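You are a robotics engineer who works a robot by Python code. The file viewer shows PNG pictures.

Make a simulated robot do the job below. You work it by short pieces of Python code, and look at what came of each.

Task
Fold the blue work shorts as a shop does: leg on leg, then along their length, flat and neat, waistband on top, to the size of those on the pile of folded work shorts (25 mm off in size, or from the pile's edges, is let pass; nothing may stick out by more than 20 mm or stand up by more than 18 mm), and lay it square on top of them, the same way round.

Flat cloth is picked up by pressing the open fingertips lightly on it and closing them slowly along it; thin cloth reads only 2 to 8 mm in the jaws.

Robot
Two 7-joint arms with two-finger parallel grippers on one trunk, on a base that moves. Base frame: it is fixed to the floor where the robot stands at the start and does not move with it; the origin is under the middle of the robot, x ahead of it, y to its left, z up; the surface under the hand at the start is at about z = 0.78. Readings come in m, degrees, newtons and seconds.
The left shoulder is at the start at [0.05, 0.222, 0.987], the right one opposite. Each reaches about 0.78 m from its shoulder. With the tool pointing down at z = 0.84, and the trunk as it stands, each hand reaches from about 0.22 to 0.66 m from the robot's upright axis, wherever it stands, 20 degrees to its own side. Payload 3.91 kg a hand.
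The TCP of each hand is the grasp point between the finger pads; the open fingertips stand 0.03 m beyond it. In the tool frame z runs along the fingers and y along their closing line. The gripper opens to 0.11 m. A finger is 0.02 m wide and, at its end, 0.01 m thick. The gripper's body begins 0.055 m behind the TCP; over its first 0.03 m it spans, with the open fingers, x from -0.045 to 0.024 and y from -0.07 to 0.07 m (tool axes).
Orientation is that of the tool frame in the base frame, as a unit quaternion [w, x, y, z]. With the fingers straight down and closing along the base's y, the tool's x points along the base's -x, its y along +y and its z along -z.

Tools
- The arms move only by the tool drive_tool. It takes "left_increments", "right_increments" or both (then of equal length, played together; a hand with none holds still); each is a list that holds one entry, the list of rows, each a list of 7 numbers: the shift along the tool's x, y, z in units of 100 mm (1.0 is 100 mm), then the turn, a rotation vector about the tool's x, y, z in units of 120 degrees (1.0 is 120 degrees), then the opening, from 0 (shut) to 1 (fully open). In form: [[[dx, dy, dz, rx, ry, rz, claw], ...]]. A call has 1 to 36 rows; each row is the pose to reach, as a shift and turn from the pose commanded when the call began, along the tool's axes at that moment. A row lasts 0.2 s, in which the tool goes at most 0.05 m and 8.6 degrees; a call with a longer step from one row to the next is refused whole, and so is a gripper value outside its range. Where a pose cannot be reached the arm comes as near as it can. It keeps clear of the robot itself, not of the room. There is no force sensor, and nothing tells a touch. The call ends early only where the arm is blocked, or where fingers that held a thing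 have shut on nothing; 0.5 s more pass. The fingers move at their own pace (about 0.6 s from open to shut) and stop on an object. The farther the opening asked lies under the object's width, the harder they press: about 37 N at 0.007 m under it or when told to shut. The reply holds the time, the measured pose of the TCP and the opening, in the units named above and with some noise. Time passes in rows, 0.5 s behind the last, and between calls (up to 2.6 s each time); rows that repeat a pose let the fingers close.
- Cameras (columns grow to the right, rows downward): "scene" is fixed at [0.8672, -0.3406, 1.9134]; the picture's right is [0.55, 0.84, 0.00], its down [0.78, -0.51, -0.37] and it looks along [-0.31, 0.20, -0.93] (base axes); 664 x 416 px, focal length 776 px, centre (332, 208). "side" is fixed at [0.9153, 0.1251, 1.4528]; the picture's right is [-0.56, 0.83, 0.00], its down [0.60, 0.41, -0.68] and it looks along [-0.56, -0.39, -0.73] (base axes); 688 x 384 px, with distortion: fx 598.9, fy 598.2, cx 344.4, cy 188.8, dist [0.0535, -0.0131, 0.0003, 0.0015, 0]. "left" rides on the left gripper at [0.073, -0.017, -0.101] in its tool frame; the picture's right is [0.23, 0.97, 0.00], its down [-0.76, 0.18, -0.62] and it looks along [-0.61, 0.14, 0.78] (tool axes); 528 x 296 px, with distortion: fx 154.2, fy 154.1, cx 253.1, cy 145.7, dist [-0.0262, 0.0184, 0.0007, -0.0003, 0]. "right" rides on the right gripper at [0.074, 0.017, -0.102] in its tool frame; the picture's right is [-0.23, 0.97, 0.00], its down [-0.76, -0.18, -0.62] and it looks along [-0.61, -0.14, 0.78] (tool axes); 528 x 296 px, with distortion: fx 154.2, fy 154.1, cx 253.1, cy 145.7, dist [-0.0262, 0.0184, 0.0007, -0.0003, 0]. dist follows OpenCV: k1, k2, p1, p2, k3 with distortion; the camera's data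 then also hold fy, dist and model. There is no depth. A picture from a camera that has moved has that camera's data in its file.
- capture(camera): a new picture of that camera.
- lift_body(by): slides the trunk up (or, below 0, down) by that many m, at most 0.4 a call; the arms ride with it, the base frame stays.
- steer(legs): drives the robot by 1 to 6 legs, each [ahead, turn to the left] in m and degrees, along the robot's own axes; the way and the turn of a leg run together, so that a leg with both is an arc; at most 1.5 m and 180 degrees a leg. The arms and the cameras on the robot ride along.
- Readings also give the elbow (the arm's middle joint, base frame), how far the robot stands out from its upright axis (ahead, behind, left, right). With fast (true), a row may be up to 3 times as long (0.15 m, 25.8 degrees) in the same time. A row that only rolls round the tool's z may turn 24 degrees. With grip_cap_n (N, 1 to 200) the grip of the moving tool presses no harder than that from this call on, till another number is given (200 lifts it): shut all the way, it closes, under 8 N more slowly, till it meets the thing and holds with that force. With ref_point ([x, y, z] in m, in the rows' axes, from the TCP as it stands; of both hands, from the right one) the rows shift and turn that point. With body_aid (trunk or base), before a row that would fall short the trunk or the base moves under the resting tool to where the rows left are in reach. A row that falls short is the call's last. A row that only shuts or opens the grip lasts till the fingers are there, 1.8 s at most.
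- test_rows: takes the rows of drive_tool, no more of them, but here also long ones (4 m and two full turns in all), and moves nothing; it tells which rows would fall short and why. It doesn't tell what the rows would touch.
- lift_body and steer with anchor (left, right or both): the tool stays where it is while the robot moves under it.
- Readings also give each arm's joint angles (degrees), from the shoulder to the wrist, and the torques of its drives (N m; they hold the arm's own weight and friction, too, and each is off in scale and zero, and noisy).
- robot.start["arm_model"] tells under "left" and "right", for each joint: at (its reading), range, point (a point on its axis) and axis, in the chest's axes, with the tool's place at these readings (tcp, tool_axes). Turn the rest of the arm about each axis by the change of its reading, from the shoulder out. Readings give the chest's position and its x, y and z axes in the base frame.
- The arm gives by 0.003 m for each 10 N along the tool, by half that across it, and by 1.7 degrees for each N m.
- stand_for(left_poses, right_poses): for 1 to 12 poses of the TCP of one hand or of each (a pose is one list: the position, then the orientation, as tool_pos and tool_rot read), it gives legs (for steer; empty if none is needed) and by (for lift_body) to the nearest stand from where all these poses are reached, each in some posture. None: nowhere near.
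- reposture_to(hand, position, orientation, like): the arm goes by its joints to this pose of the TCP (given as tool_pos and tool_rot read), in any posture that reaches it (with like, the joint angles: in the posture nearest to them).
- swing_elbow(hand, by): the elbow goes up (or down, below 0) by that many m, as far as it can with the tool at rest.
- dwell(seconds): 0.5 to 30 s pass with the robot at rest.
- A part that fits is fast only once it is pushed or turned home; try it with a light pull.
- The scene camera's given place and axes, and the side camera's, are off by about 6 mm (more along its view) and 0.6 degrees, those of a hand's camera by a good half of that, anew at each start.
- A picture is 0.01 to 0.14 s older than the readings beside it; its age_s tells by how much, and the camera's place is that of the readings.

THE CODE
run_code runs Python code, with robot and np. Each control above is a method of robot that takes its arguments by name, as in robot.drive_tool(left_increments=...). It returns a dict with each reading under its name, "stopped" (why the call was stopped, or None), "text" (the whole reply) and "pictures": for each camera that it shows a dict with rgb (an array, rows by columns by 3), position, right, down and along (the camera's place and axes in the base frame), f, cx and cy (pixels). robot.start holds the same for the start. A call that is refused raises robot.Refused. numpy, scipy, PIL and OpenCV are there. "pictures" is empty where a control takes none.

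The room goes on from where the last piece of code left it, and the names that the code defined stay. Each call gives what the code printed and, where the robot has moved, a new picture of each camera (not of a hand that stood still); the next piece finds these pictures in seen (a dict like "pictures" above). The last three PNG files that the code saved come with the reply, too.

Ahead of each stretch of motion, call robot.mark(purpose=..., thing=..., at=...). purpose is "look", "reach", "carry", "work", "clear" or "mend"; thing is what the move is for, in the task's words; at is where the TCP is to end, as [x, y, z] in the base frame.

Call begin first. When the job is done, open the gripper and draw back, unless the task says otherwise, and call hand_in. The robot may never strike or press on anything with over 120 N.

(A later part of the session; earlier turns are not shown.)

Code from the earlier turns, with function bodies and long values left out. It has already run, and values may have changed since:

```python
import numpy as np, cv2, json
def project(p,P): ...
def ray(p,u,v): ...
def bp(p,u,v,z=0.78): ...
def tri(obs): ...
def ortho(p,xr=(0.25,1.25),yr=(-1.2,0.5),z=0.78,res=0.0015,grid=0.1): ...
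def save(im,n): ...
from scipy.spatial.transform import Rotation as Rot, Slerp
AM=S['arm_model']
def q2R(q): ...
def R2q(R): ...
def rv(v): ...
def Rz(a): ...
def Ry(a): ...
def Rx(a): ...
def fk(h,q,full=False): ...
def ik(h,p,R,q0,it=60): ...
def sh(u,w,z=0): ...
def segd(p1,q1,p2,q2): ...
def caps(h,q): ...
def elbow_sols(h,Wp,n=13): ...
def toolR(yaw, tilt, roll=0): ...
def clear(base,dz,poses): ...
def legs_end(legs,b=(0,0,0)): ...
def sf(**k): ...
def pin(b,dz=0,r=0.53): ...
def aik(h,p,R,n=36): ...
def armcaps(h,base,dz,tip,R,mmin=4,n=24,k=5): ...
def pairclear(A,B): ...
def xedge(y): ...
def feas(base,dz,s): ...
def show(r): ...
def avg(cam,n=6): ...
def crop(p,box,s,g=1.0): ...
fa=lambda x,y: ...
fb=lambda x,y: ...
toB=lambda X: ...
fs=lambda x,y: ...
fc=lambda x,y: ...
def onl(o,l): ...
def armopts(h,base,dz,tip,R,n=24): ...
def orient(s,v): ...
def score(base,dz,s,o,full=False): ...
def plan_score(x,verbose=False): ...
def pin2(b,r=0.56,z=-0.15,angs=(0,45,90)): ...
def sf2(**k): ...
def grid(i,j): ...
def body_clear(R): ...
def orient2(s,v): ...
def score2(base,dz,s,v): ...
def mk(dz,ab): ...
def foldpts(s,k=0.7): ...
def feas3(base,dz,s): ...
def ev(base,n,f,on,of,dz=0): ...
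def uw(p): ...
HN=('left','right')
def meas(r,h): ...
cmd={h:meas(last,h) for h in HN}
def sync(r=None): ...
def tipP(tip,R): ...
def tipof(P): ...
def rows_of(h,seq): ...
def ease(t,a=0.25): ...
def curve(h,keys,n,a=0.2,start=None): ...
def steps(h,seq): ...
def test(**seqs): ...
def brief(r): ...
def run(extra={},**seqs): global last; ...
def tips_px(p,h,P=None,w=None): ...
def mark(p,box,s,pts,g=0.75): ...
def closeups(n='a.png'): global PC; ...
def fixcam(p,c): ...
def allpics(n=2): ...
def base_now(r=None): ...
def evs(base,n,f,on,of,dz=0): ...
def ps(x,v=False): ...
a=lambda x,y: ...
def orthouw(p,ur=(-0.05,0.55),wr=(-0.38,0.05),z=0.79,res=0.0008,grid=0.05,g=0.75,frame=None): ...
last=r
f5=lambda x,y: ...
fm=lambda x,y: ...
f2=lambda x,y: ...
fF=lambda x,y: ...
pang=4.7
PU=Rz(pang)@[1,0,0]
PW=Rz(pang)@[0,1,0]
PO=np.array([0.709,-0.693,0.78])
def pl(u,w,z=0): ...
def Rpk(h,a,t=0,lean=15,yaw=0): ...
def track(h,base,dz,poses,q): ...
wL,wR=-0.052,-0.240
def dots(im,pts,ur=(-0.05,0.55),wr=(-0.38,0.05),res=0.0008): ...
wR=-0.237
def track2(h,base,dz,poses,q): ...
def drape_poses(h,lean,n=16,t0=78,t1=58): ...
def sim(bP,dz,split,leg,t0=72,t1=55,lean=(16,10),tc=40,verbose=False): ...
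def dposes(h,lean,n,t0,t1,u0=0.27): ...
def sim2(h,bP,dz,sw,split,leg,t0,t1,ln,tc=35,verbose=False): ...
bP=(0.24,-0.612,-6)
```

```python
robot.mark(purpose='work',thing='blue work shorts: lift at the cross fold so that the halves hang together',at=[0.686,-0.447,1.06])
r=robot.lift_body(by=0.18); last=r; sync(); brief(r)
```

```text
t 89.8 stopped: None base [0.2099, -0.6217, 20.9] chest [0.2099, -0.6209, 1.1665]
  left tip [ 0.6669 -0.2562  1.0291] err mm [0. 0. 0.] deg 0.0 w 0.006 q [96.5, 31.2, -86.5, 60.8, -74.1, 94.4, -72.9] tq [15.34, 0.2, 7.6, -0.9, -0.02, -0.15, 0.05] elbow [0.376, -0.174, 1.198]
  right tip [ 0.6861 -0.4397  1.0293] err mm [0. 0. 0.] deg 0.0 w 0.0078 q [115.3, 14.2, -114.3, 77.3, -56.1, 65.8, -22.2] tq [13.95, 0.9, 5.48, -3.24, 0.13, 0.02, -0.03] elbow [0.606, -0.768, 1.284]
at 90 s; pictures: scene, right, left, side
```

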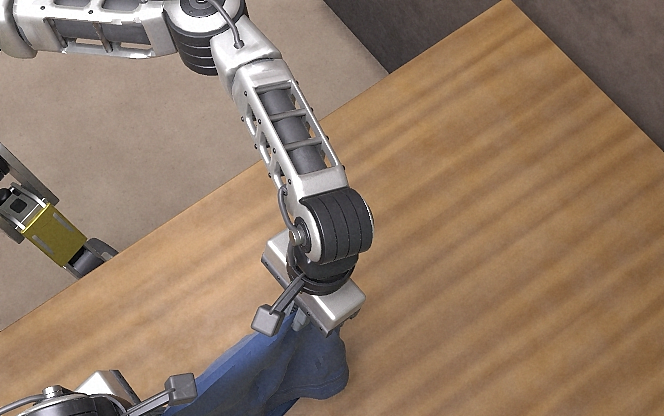

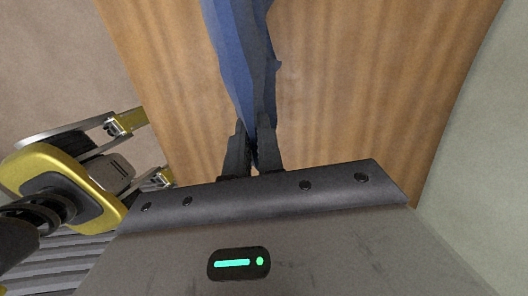

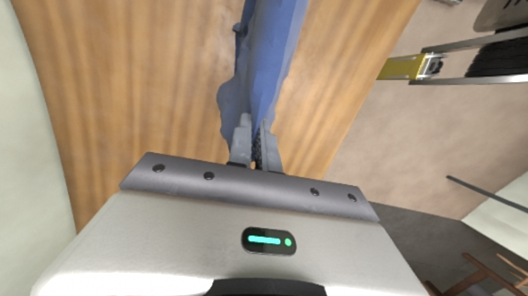

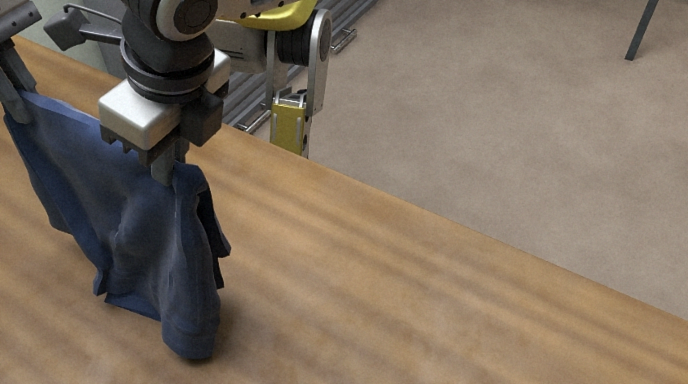

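```python
PH=allpics(4)
save(crop(PH['side'],(0,70,270,384),4,0.55),'a.png')
save(np.hstack([crop(PH['left'],(190,0,330,170),5,0.7),crop(PH['right'],(185,0,325,170),5,0.6)]),'b.png')
bN=base_now(); legP=[[0.025,-26.5]]; bP=tuple(legs_end(legP,bN)); print(bN,bP)
T=lambda X:(Rz(bN[2]-bP[2])@(X-[bP[0],bP[1],0])+[bN[0],bN[1],0])
LN={'left':15,'right':12}; WW={'left':wL+0.005,'right':wR+0.005}
sq={}
for h in HN:
    c1=T(pl(0.03,WW[h],0.315)); R1_=Rz(bN[2]-bP[2])@Rpk(h,pang,35,LN[h]); c0=tipof(cmd[h])
    mid=c0+(c1-c0)*0.3; mid[2]=1.085
    sq[h]=curve(h,[(0.35,mid,Slerp([0,1],Rot.from_matrix([cmd[h][1],R1_]))(0.3).as_matrix(),0),(1,c1,R1_,0)],16,0.3)
print([round(np.linalg.norm(tipof(a)-tipof(b)),4) for a,b in zip(sq['left'],sq['right'])])
t=test(**sq)
```

```text
(0.2099, -0.6209, 20.694855209458808) (np.float64(0.234), np.float64(-0.618), np.float64(-5.805))
[np.float64(0.1845), np.float64(0.1841), np.float64(0.1835), np.float64(0.1828), np.float64(0.1819), np.float64(0.1812), np.float64(0.1806), np.float64(0.1804), np.float64(0.1804), np.float64(0.1807), np.float64(0.1814), np.float64(0.1824), np.float64(0.1834), np.float64(0.1842), np.float64(0.1848), np.float64(0.185)]
{'left': (np.float64(0.025), np.float64(4.1)), 'right': (np.float64(0.025), np.float64(4.1))}
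every row is in reach
at 92 s; pictures: scene, side, a.png, b.png
```

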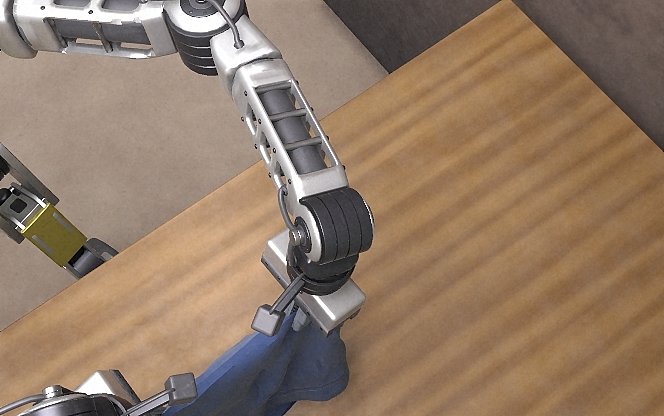

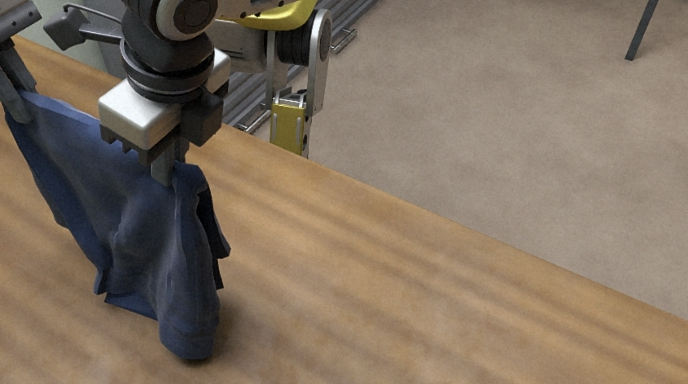

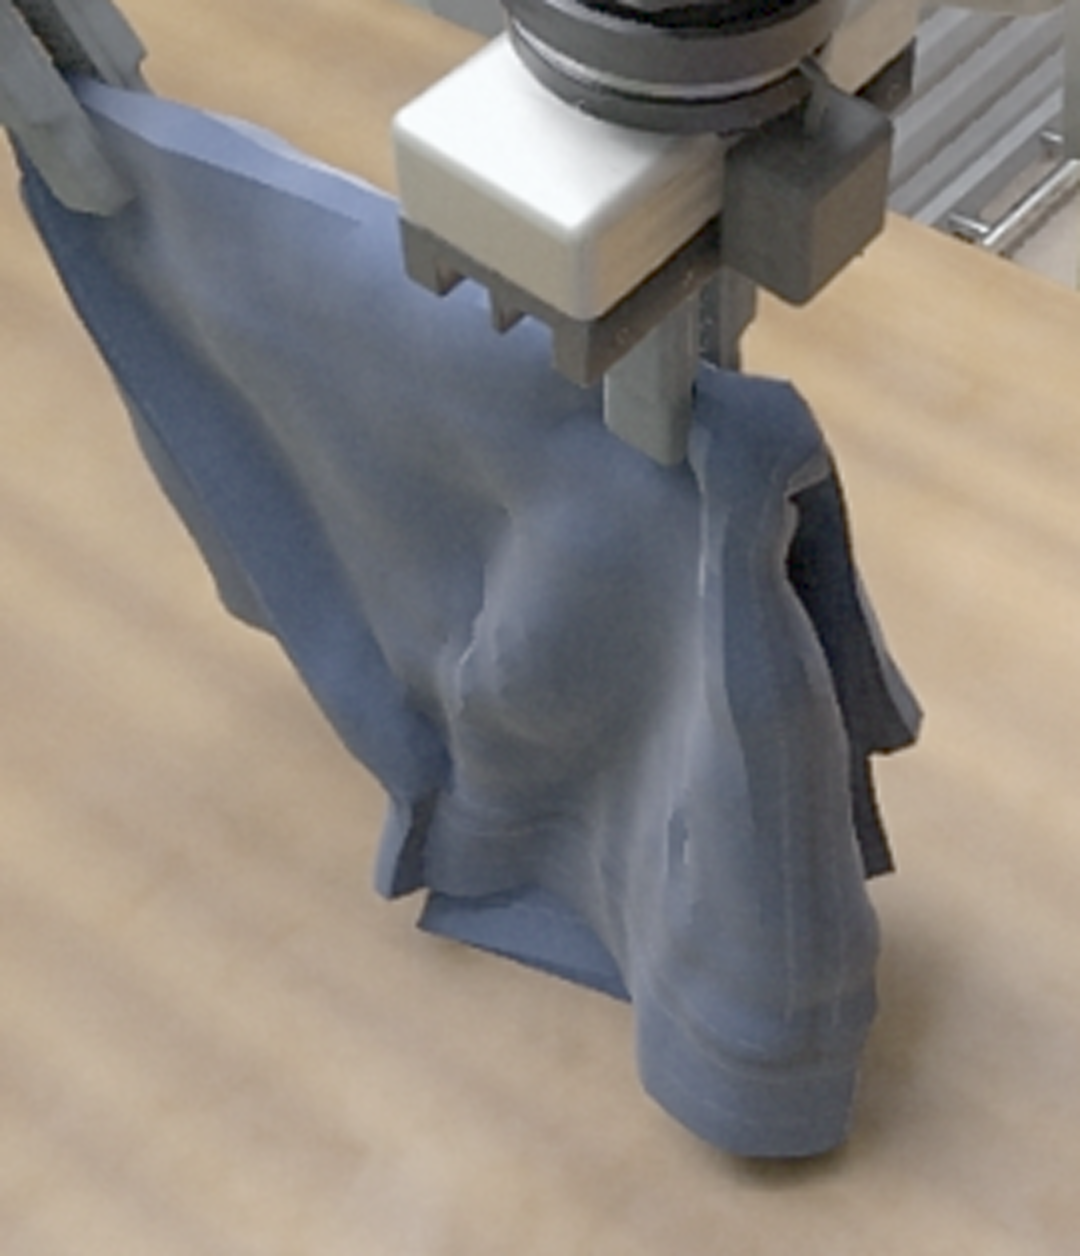

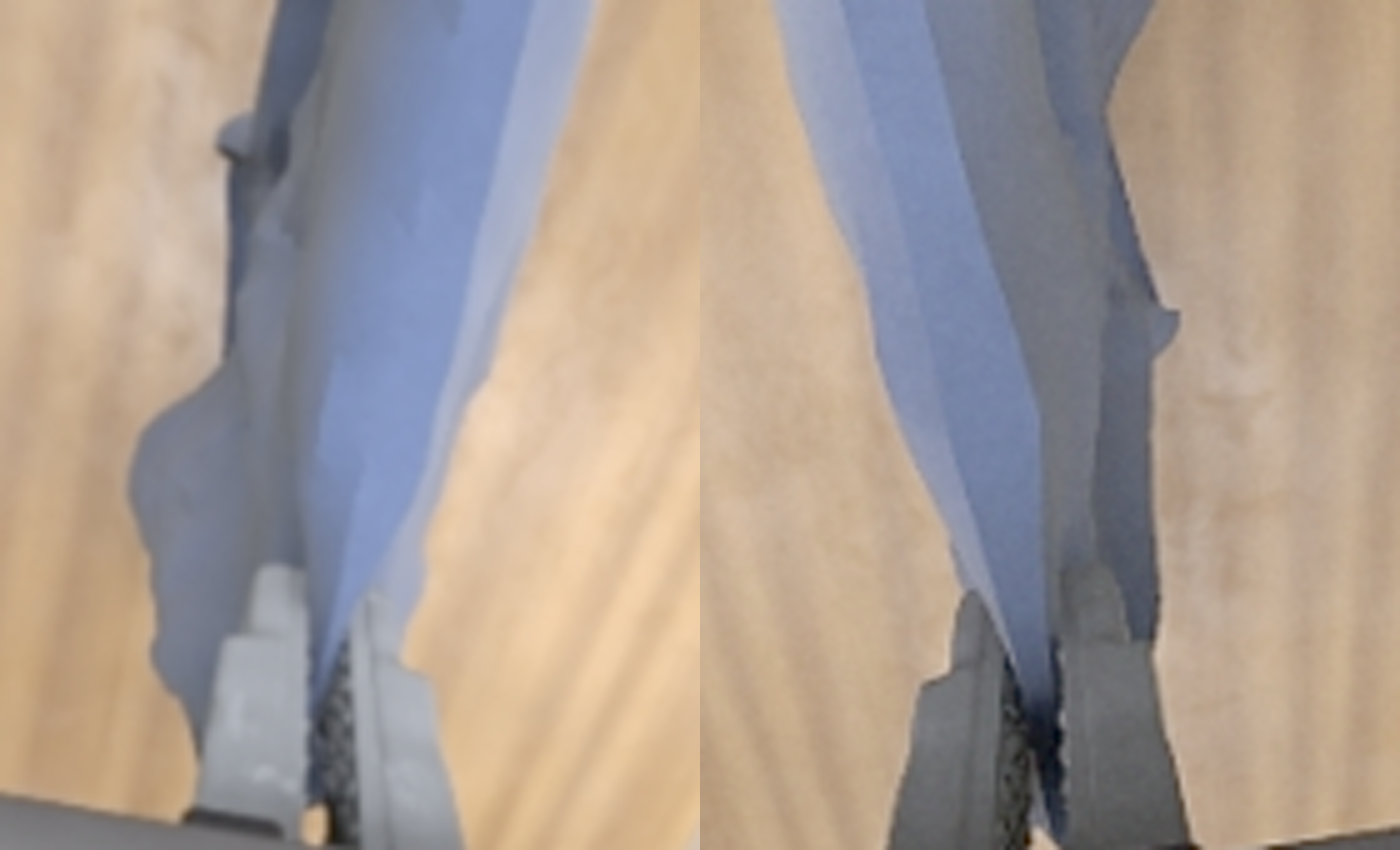

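```python
robot.mark(purpose='carry',thing='folded blue work shorts, to the pile',at=[float(x) for x in sq['right'][-1][0]])
r=run(**sq)
bN=base_now(); Rb=Rz(bN[2]); t_=np.array(last['chest position'])
p,R=meas(last,'right'); Q,E,mg=aik('right',Rb.T@(p-t_),Rb.T@R,36)
for i in range(len(Q)):
    if mg[i]>0 and Q[i,5]>0 and Q[i,1]<90: print((i%36-18)*10,Q[i].round(),(Rb@E[i]+t_).round(3),round(mg[i]))
```

```text
t 95.4 stopped: None base [0.2099, -0.6217, 20.9] chest [0.21, -0.621, 1.1665]
  left tip [ 0.7178 -0.5011  1.0964] err mm [-0.6 -0.2  1.5] deg 0.4 w 0.0054 q [109.2, 9.3, -92.3, 92.0, -106.3, 76.5, 2.1] tq [12.95, 2.06, 7.67, -2.17, -0.94, -0.03, 0.02] elbow [0.43, -0.27, 1.263]
  right tip [ 0.8129 -0.6598  1.0954] err mm [-1.6 -0.8  0.4] deg 0.5 w 0.0075 q [125.2, 59.3, -116.4, 99.0, -76.5, 55.1, -66.7] tq [10.36, -3.29, 6.56, -2.73, -0.37, -0.51, 0.0] elbow [0.555, -0.992, 1.256]
   left joints allow a turn about the tool's z of : [170.0, -200.0]
   right joints allow a turn about the tool's z of : [240.0, -100.0]
-40 [ 141.  -21.  139.   99.   84.   63. -169.] [ 0.482 -0.657  1.376] 2
-30 [ 145.  -15.  147.   99.   77.   56. -167.] [ 0.48  -0.688  1.396] 0
60 [ 145.   49. -146.   99.  -58.   41.  -75.] [ 0.535 -0.97   1.322] 1
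70 [ 137.   55. -133.   99.  -68.   48.  -70.] [ 0.545 -0.984  1.29 ] 14
80 [ 125.   59. -117.   99.  -76.   55.  -67.] [ 0.555 -0.992  1.256] 30
90 [111.  62. -97.  99. -84.  63. -65.] [ 0.565 -0.994  1.221] 45
100 [ 95.  61. -77.  99. -90.  70. -65.] [ 0.573 -0.99   1.185] 45
110 [ 81.  58. -58.  99. -96.  78. -65.] [ 0.581 -0.979  1.151] 37
120 [  71.   54.  -43.   99. -103.   86.  -66.] [ 0.588 -0.963  1.119] 29
130 [  64.   48.  -31.   99. -109.   93.  -69.] [ 0.593 -0.941  1.09 ] 22
140 [  59.   41.  -21.   99. -116.  100.  -72.] [ 0.596 -0.915  1.065] 15
150 [  57.   34.  -13.   99. -123.  107.  -75.] [ 0.598 -0.884  1.045] 8
160 [  55.   26.   -6.   99. -131.  113.  -80.] [ 0.598 -0.851  1.03 ] 2
at 96 s; pictures: scene, right, left, side
```

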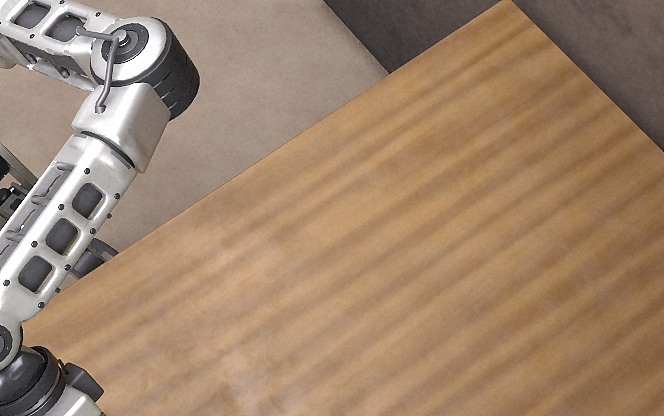

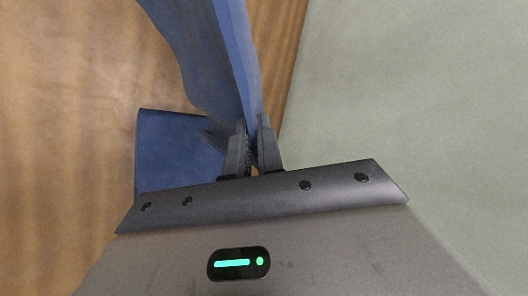

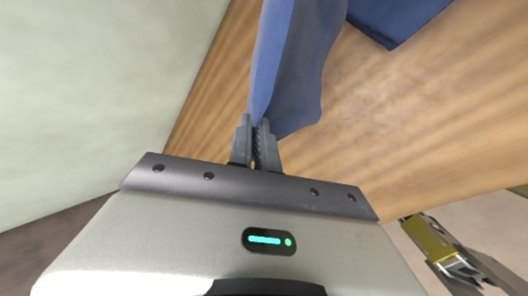

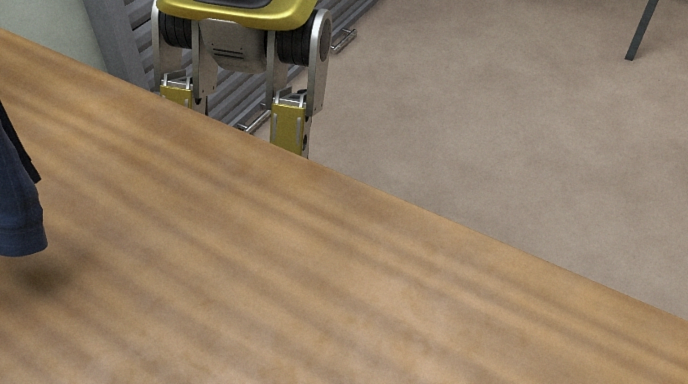

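```python
robot.mark(purpose='carry',thing='folded blue work shorts, to the pile',at=[0.745,-0.925,1.12])
r=robot.swing_elbow(hand='right',by=-0.175); last=r; brief(r)
if r['stopped'] is None and r['right_elbow'][2]<1.13:
    r=robot.steer(legs=legP); last=r; sync(); brief(r); print(base_now())
```

```text
t 98.2 stopped: None base [0.2099, -0.6217, 20.9] chest [0.2101, -0.6209, 1.1667]
  left tip [ 0.7176 -0.5006  1.0964] err mm [-0.8  0.4  1.5] deg 0.5 w 0.0054 q [109.6, 9.4, -92.8, 92.1, -106.0, 76.1, 2.1] tq [12.33, 1.74, 7.62, -2.5, -1.03, -0.16, 0.12] elbow [0.43, -0.269, 1.265]
  right tip [ 0.8129 -0.6593  1.0953] err mm [-1.5 -0.3  0.3] deg 0.6 w 0.0075 q [62.7, 45.9, -28.5, 98.9, -110.4, 94.8, -69.2] tq [11.36, 3.7, 5.16, 1.32, -0.51, -0.52, -0.04] elbow [0.593, -0.935, 1.084]
t 100.4 stopped: None base [0.2348, -0.6215, -6.0] chest [0.2345, -0.6179, 1.1666]
  left tip [ 0.7423 -0.7392  1.0963] err mm [0. 0. 0.] deg 0.0 w 0.0054 q [109.6, 9.3, -92.8, 92.0, -106.2, 76.1, 2.4] tq [12.63, 1.03, 7.89, -2.34, -0.91, -0.2, -0.04] elbow [0.589, -0.403, 1.265]
  right tip [ 0.7551 -0.9237  1.0953] err mm [0. 0. 0.] deg 0.0 w 0.0075 q [62.8, 46.1, -28.8, 99.0, -110.2, 94.7, -69.4] tq [11.8, 2.79, 5.4, 0.9, -0.2, -0.58, -0.02] elbow [0.435, -1.072, 1.085]
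(0.2345, -0.6179, -6.061788788728641)
at 101 s; pictures: scene, right, left, side
```

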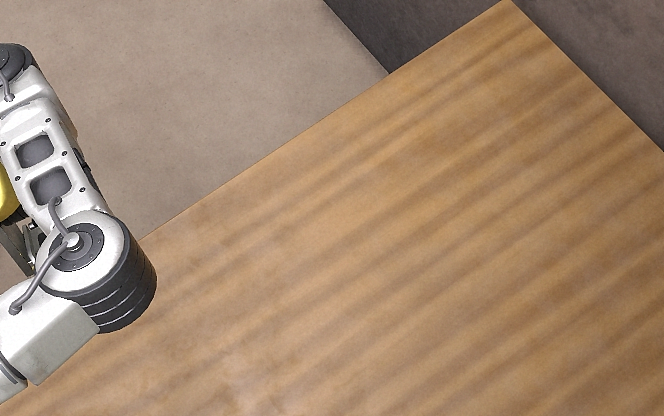

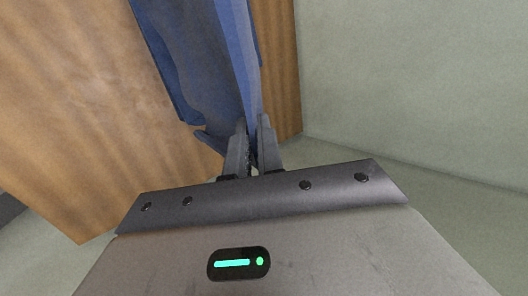

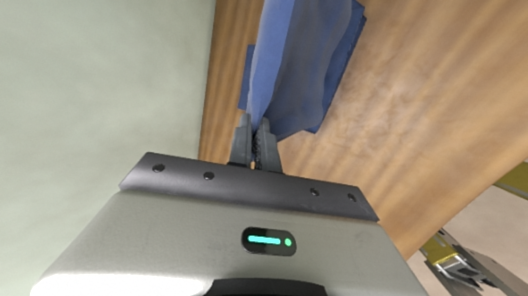

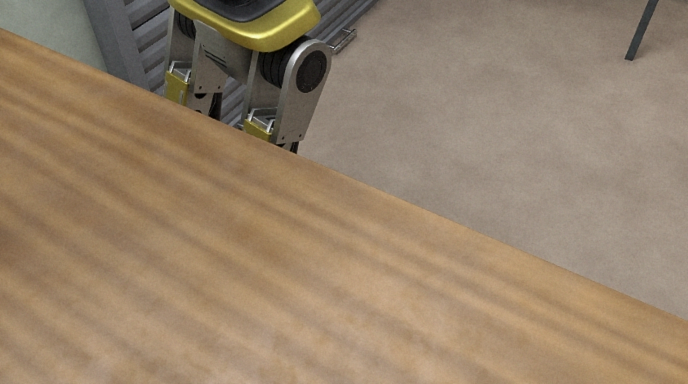

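```python
PC=allpics(4)
save(np.hstack([crop(PC['left'],(210,0,380,180),4,0.6),crop(PC['right'],(120,0,310,180),4,0.55)]),'b.png')
fr=(PO,PU,PW)
save(np.hstack([orthouw(PC[c],(-0.1,0.45),(-0.4,0.1),z=0.80,frame=fr,g=0.6) for c in HN]),'a.png')
def puw(p): return np.round([(p-PO)@PU,(p-PO)@PW,p[2]-0.78],4)
for h in HN: print(puw(tipof(cmd[h])))
bP=base_now()
for u0,t0 in ((0.27,62),(0.285,66),(0.30,70)):
  for h in HN:
    w=WW[h]; pre=[(pl(0.03+(u0-0.03)*s,w,0.315-0.025*s),Rpk(h,pang,35+(t0-35)*s,LN[h])) for s in np.linspace(0,1,7)]
    dp=[(pl(u0+(0.025-u0)*s,w,0.28+(0.038-0.28)*s),Rpk(h,pang,t0+(50-t0)*s,LN[h])) for s in np.linspace(0,1,12)]
    o,q=track2(h,bP,0.18,pre+dp,np.array(last[h+'_joint angles']))
    print(u0,t0,h,'mg %d err %.3f q4 %d q6 %d ey %.2f ez %.2f'%(min(x[2] for x in o),max(x[3] for x in o),min(x[0][3] for x in o),min(abs(x[0][5]) for x in o),min(x[1][1] for x in o),min(x[1][2] for x in o)),o[-1][:2])
```

```text
[ 0.0294 -0.0488  0.3163]
[ 0.0271 -0.2337  0.3153]
0.27 62 left mg 3 err 0.000 q4 46 q6 43 ey -0.46 ez 1.09 ([76, 2, -116, 89, -161, 70, 31], [0.59, -0.44, 1.09])
0.27 62 right mg 20 err 0.000 q4 40 q6 39 ey -1.07 ez 0.97 ([16, 47, -29, 97, -130, 39, -82], [0.32, -1.06, 0.97])
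0.285 66 left mg 3 err 0.000 q4 41 q6 39 ey -0.47 ez 1.09 ([76, 2, -116, 89, -161, 70, 30], [0.59, -0.44, 1.09])
0.285 66 right mg 20 err 0.000 q4 34 q6 39 ey -1.07 ez 0.97 ([16, 46, -28, 97, -130, 39, -82], [0.31, -1.06, 0.97])
0.3 70 left mg 3 err 0.000 q4 35 q6 35 ey -0.48 ez 1.08 ([76, 3, -116, 89, -161, 70, 30], [0.59, -0.44, 1.08])
0.3 70 right mg 20 err 0.000 q4 24 q6 35 ey -1.07 ez 0.97 ([16, 46, -28, 97, -130, 39, -83], [0.31, -1.06, 0.97])
at 103 s; pictures: b.png, a.png
```

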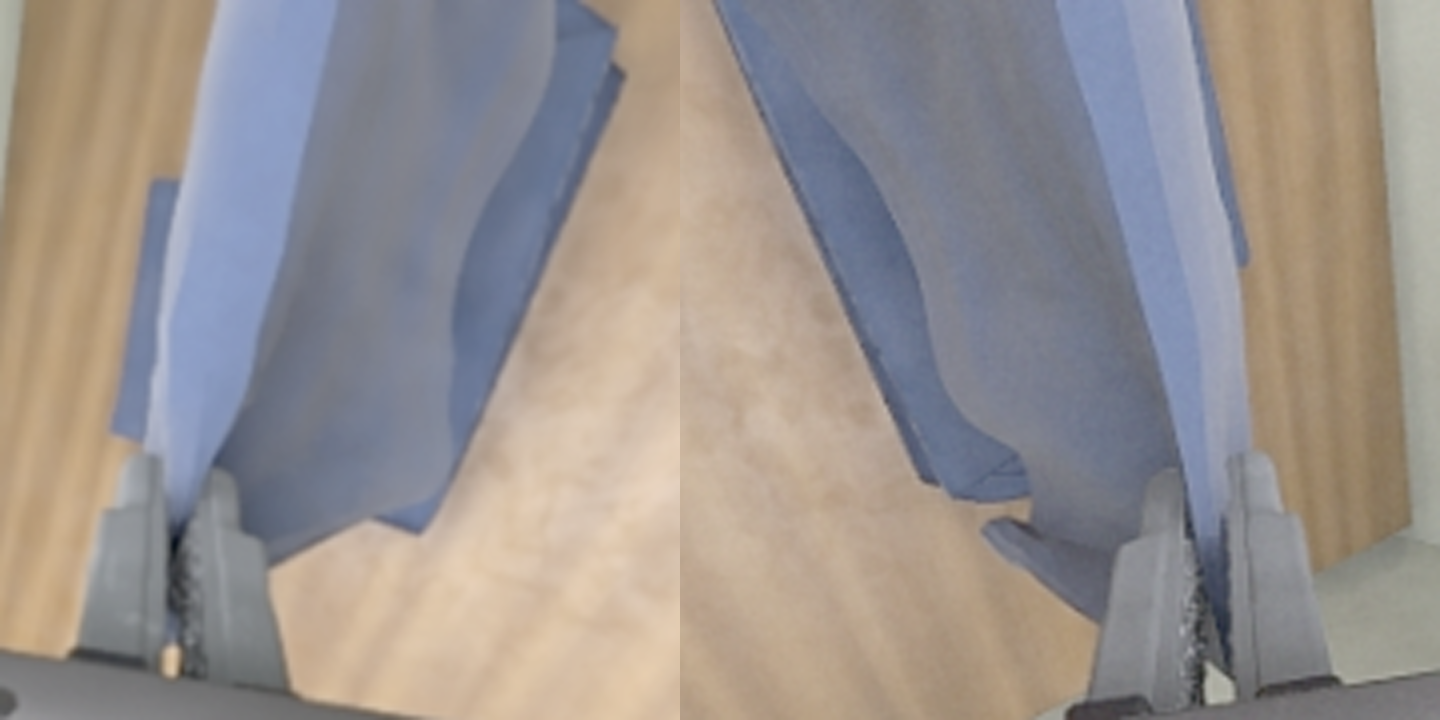

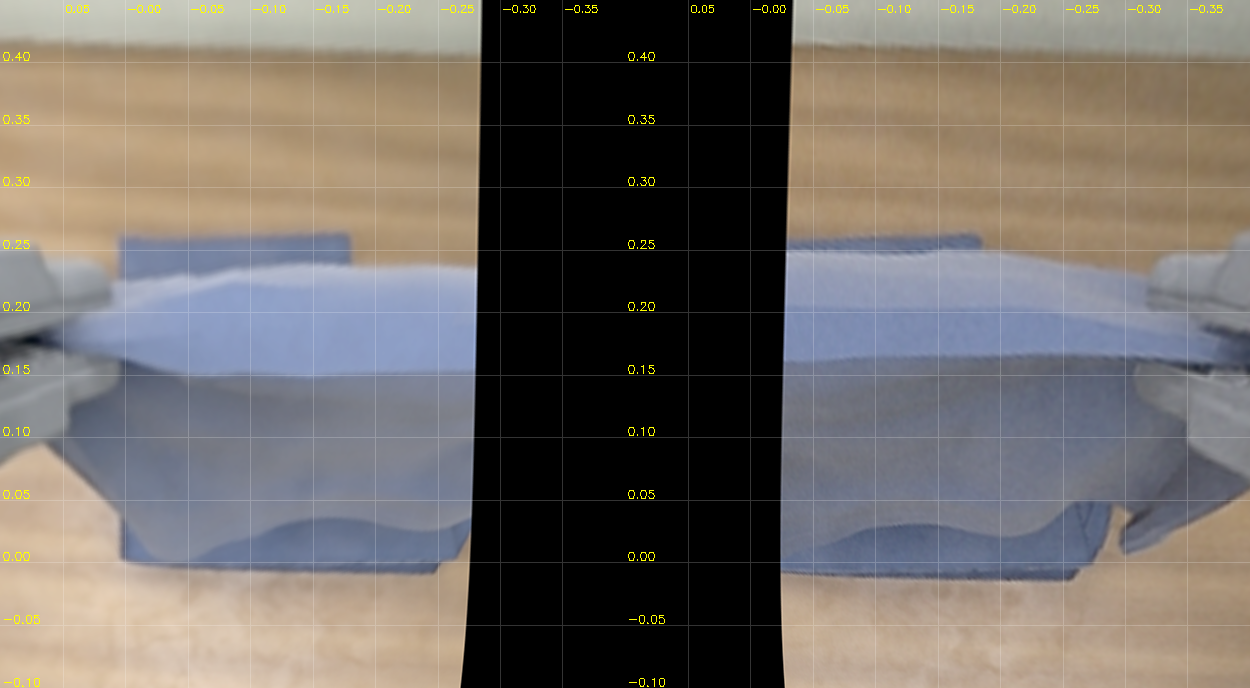

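```python
WW={'left':-0.042,'right':-0.227}
sq={h:curve(h,[(0.6,pl(0.19,WW[h],0.312),Rpk(h,pang,54,LN[h]),0),(1,pl(0.288,WW[h],0.295),Rpk(h,pang,66,LN[h]),0)],14,0.35) for h in HN}
t=test(**sq)
if 'every row' in t['text']:
    robot.mark(purpose='carry',thing='folded blue work shorts, out over the pile',at=[float(x) for x in sq['right'][-1][0]])
    r=run(**sq)
    PC=allpics(2); save(np.hstack([crop(PC['left'],(200,0,528,200),2.4,0.6),crop(PC['right'],(0,0,328,200),2.4,0.55)]),'b.png')
```

```text
{'left': (np.float64(0.028), np.float64(3.5)), 'right': (np.float64(0.028), np.float64(3.4))}
every row is in reach
t 106.6 stopped: None base [0.2349, -0.6215, -6.0] chest [0.2347, -0.6177, 1.1666]
  left tip [ 0.9992 -0.7115  1.0742] err mm [-0.2 -0.2 -0.6] deg 0.4 w 0.0053 q [94.9, -2.8, -104.5, 41.4, -135.5, 39.8, -13.5] tq [17.25, 0.98, 5.67, -2.36, -0.98, -0.4, 0.02] elbow [0.598, -0.467, 1.187]
  right tip [ 1.0145 -0.8952  1.0749] err mm [-0.1  0.5 -0. ] deg 0.2 w 0.0072 q [76.0, 14.2, -32.1, 32.9, -117.0, 41.6, -114.2] tq [16.63, 1.83, 2.6, 4.98, 0.24, -1.0, 0.02] elbow [0.539, -0.937, 1.112]
   left joints allow a turn about the tool's z of : [170.0, -200.0]
   right joints allow a turn about the tool's z of : [300.0, -60.0]
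at 109 s; pictures: scene, right, left, side, b.png
```

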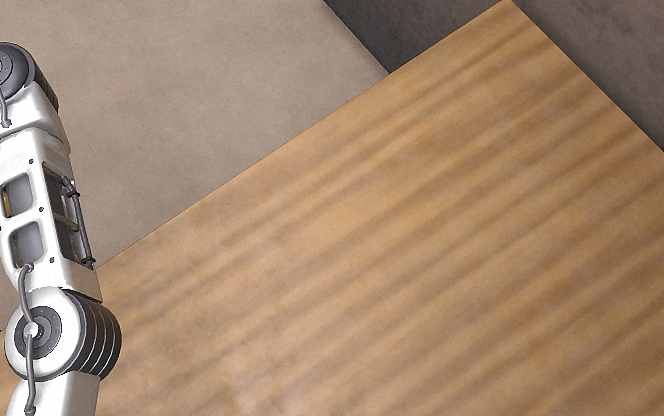

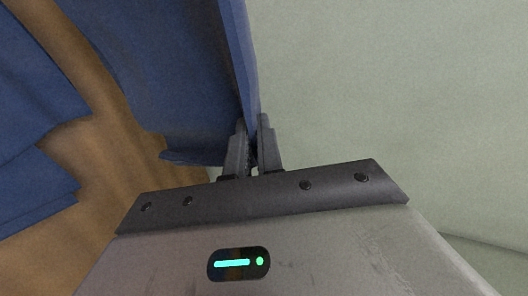

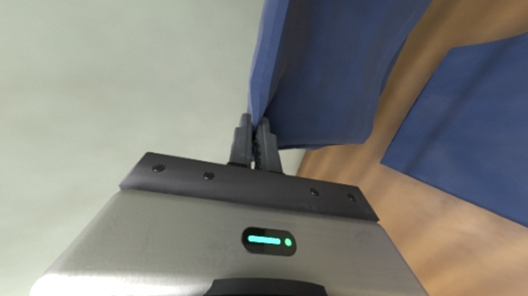

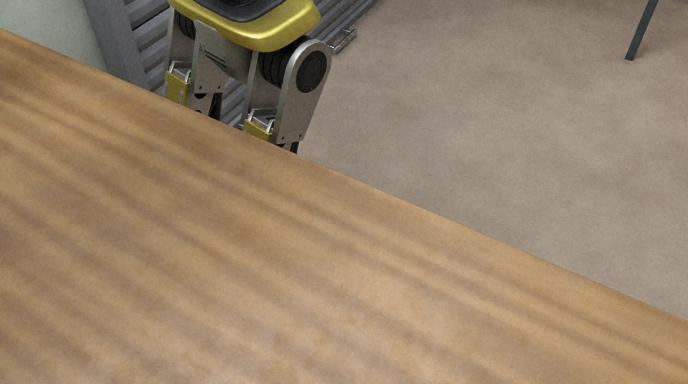

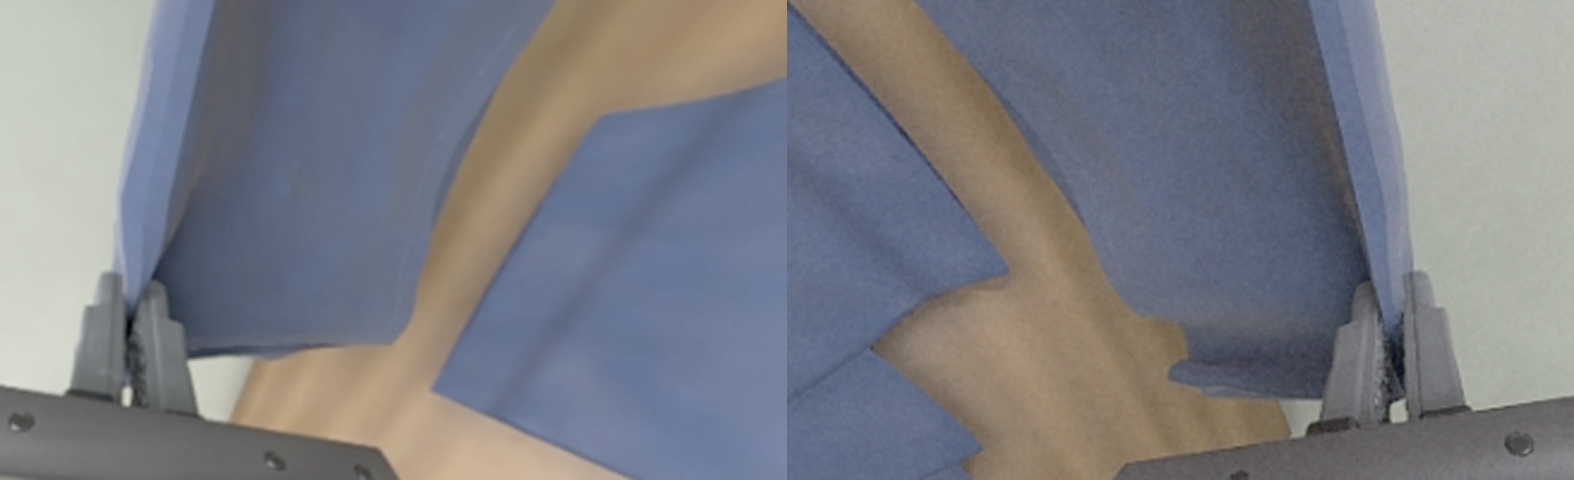

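```python
brief(last)
PP=allpics(4)
save(np.hstack([orthouw(PP[c],(-0.05,0.35),(-0.38,0.07),z=0.80,frame=fr,g=0.55,res=0.0006) for c in HN]),'a.png')
def drape(h,keys,n,a=0.2): return curve(h,[(s,pl(u,WW[h],z),Rpk(h,pang,t,LN[h]),0) for s,u,z,t in keys],n,a)
K=[(0.14,0.262,0.258,64),(0.34,0.208,0.208,61),(0.56,0.145,0.155,57),(0.8,0.08,0.09,53),(1,0.036,0.046,50)]
sq={h:drape(h,K,30) for h in HN}
t=test(**sq)
```

```text
t 106.6 stopped: None base [0.2349, -0.6215, -6.0] chest [0.2347, -0.6177, 1.1666]
  left tip [ 0.9992 -0.7115  1.0742] err mm [-0.2 -0.2 -0.6] deg 0.4 w 0.0053 q [94.9, -2.8, -104.5, 41.4, -135.5, 39.8, -13.5] tq [17.25, 0.98, 5.67, -2.36, -0.98, -0.4, 0.02] elbow [0.598, -0.467, 1.187]
  right tip [ 1.0145 -0.8952  1.0749] err mm [-0.1  0.5 -0. ] deg 0.2 w 0.0072 q [76.0, 14.2, -32.1, 32.9, -117.0, 41.6, -114.2] tq [16.63, 1.83, 2.6, 4.98, 0.24, -1.0, 0.02] elbow [0.539, -0.937, 1.112]
   left joints allow a turn about the tool's z of : [170.0, -200.0]
   right joints allow a turn about the tool's z of : [300.0, -60.0]
{'left': (np.float64(0.016), np.float64(0.8)), 'right': (np.float64(0.016), np.float64(0.8))}
every row is in reach
at 118 s; pictures: scene, side, a.png
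```

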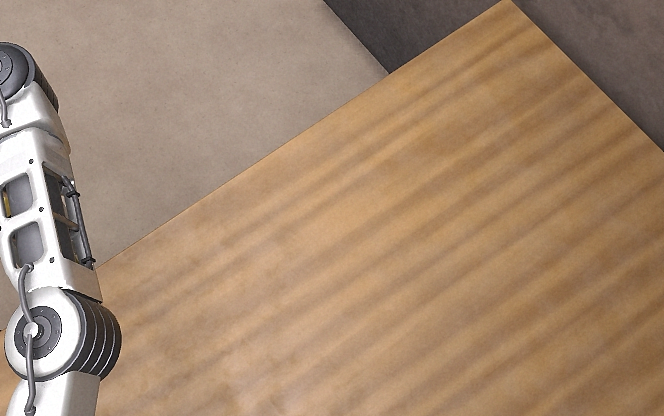

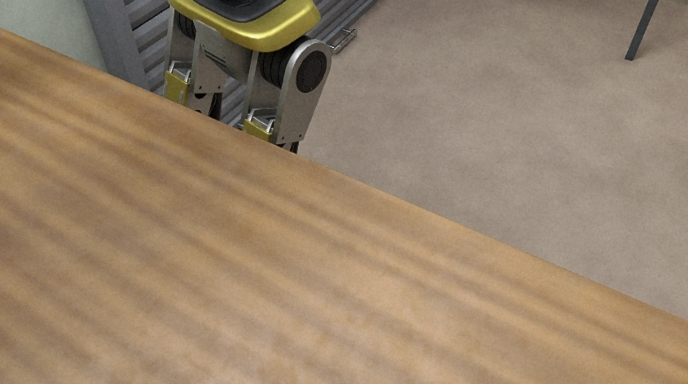

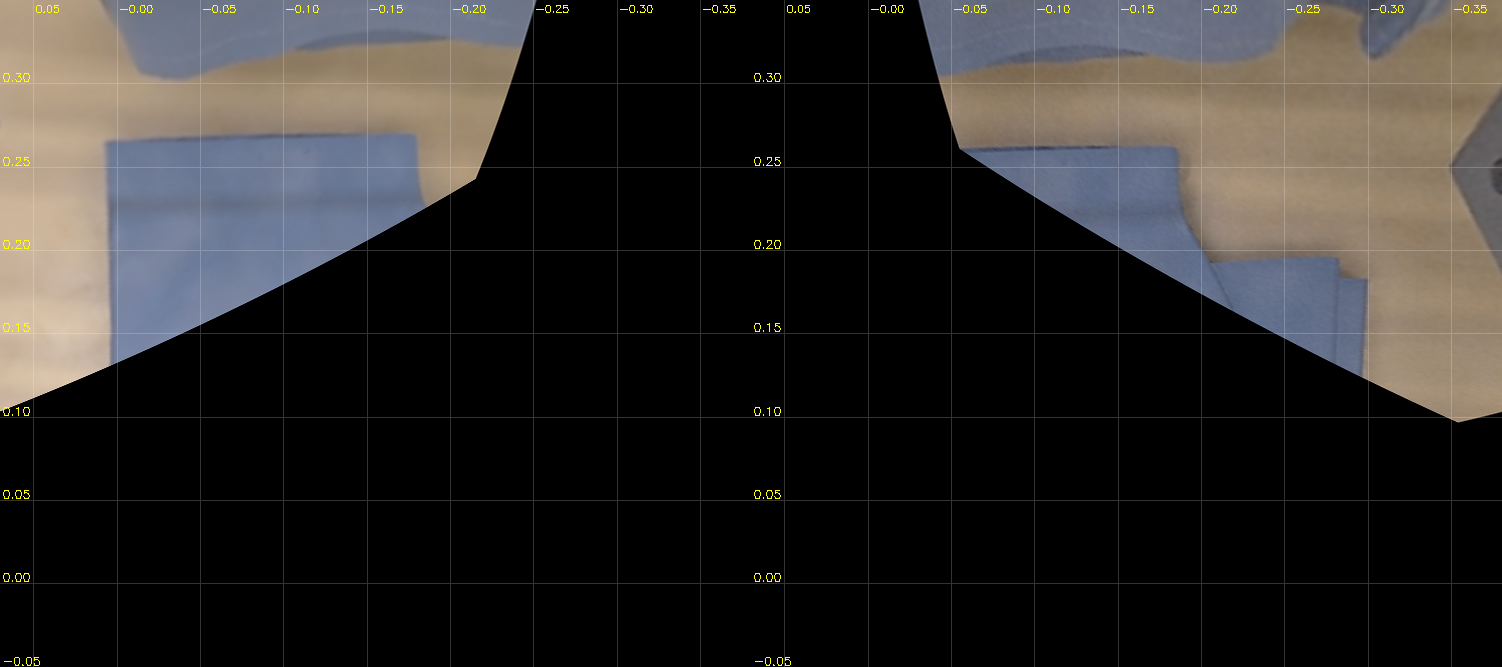

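```python
robot.mark(purpose='carry',thing='folded blue work shorts, laid onto the pile',at=[float(x) for x in sq['right'][-1][0]])
sqA={h:drape(h,[(0.25,0.262,0.258,64),(0.6,0.208,0.208,61),(1,0.145,0.155,57)],16,0.15) for h in HN}
r=run(**sqA)
PC=allpics(3); save(np.hstack([crop(PC['left'],(200,0,528,200),2.4,0.55),crop(PC['right'],(0,0,328,200),2.4,0.5)]),'b.png')
```

```text
t 122.3 stopped: None base [0.2349, -0.6215, -6.0] chest [0.2345, -0.6177, 1.1674]
  left tip [ 0.857  -0.7232  0.9348] err mm [-0.1 -0.3 -0.4] deg 0.5 w 0.0053 q [87.6, 6.5, -109.7, 79.7, -153.3, 60.1, 15.6] tq [14.0, -0.6, 7.44, -1.37, -0.96, 0.04, 0.04] elbow [0.605, -0.419, 1.1481]
  right tip [ 0.8715 -0.9071  0.9348] err mm [-0.7  0.1 -0.4] deg 0.4 w 0.0072 q [41.4, 35.9, -32.0, 82.5, -126.9, 46.2, -87.7] tq [12.43, 3.82, 5.15, 3.38, 0.02, -0.82, -0.02] elbow [0.418, -1.027, 0.993]
   left joints allow a turn about the tool's z of : [220.0, -170.0]
   right joints allow a turn about the tool's z of : [300.0, -180.0]
at 123 s; pictures: scene, right, left, side, b.png
```

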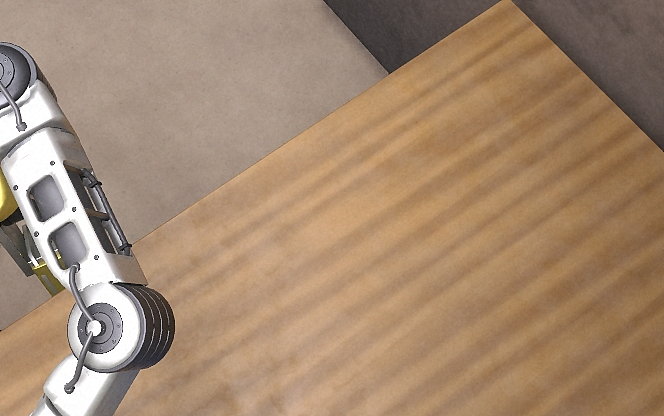

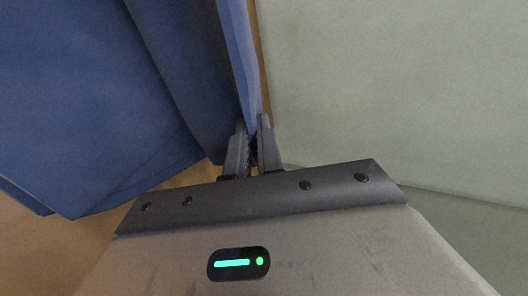

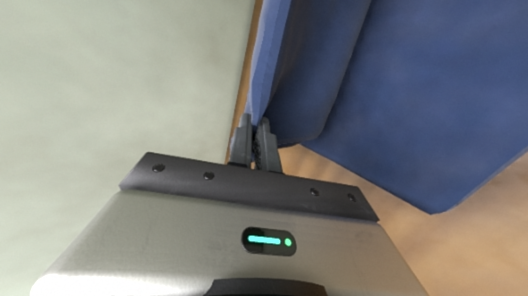

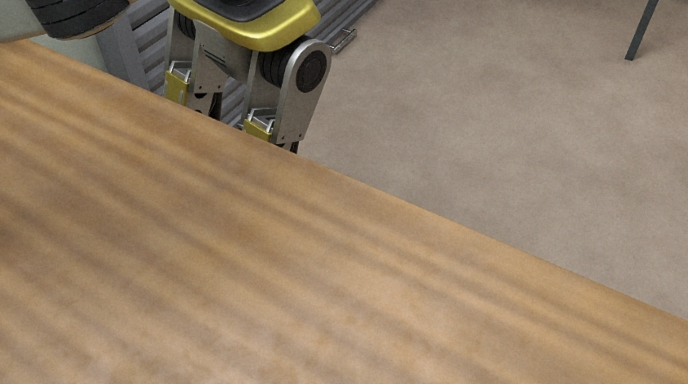

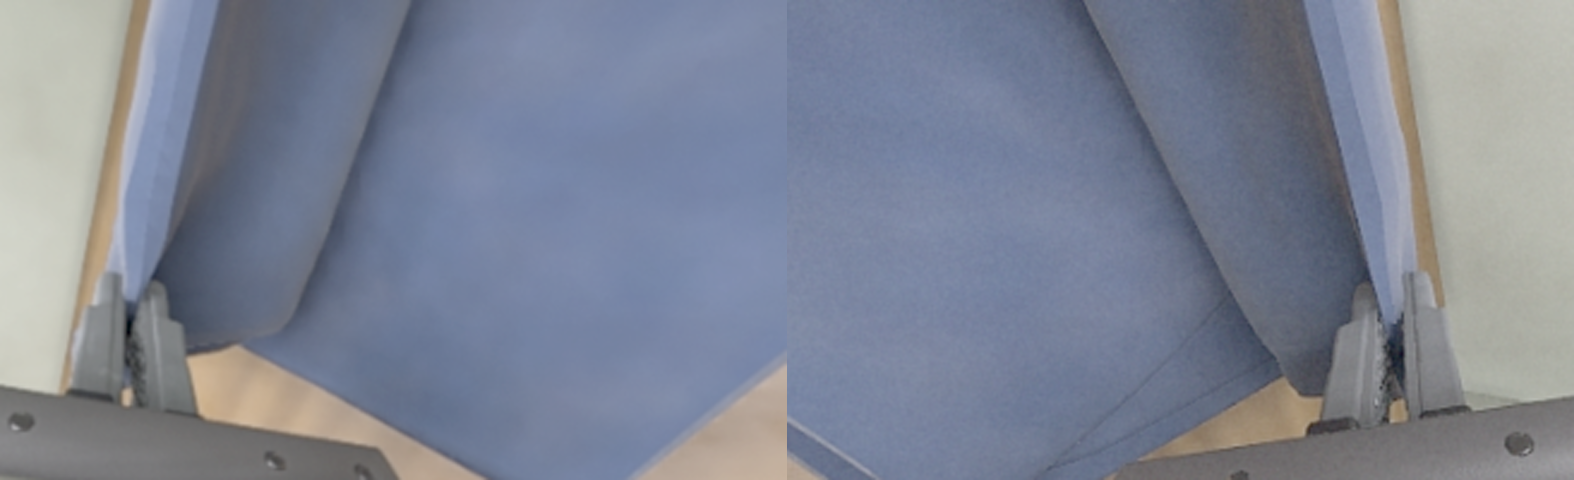

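```python
sqB={h:drape(h,[(0.55,0.08,0.092,53),(1,0.034,0.044,50)],14,0.2) for h in HN}
t=test(**sqB)
if 'every row' in t['text']:
    r=run(**sqB)
    PC=allpics(4); save(np.hstack([crop(PC['left'],(130,0,460,200),2.4,0.55),crop(PC['right'],(50,0,380,200),2.4,0.5)]),'b.png')
    save(np.hstack([orthouw(PC[c],(-0.08,0.35),(-0.38,0.07),z=0.805,frame=fr,g=0.55,res=0.0006) for c in HN]),'a.png')
```

```text
{'left': (np.float64(0.015), np.float64(0.6)), 'right': (np.float64(0.015), np.float64(0.6))}
every row is in reach
t 125.8 stopped: None base [0.2349, -0.6215, -6.0] chest [0.2345, -0.6176, 1.1672]
  left tip [ 0.7472 -0.7317  0.8247] err mm [0.7 0.4 0.6] deg 0.5 w 0.0053 q [76.0, 4.0, -114.7, 89.0, -161.5, 69.6, 28.5] tq [10.65, -1.75, 6.54, 0.28, -0.42, 0.08, 0.04] elbow [0.594, -0.43, 1.087]
  right tip [ 0.7615 -0.9162  0.8243] err mm [0.  0.1 0.2] deg 0.3 w 0.0072 q [18.7, 45.6, -29.6, 96.8, -130.3, 40.2, -81.9] tq [8.19, 6.07, 4.74, 2.83, 0.05, -0.37, -0.03] elbow [0.324, -1.0569, 0.969]
   left joints allow a turn about the tool's z of : [230.0, -150.0]
   right joints allow a turn about the tool's z of : [210.0, -160.0]
at 126 s; pictures: scene, right, left, side, b.png, a.png
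```

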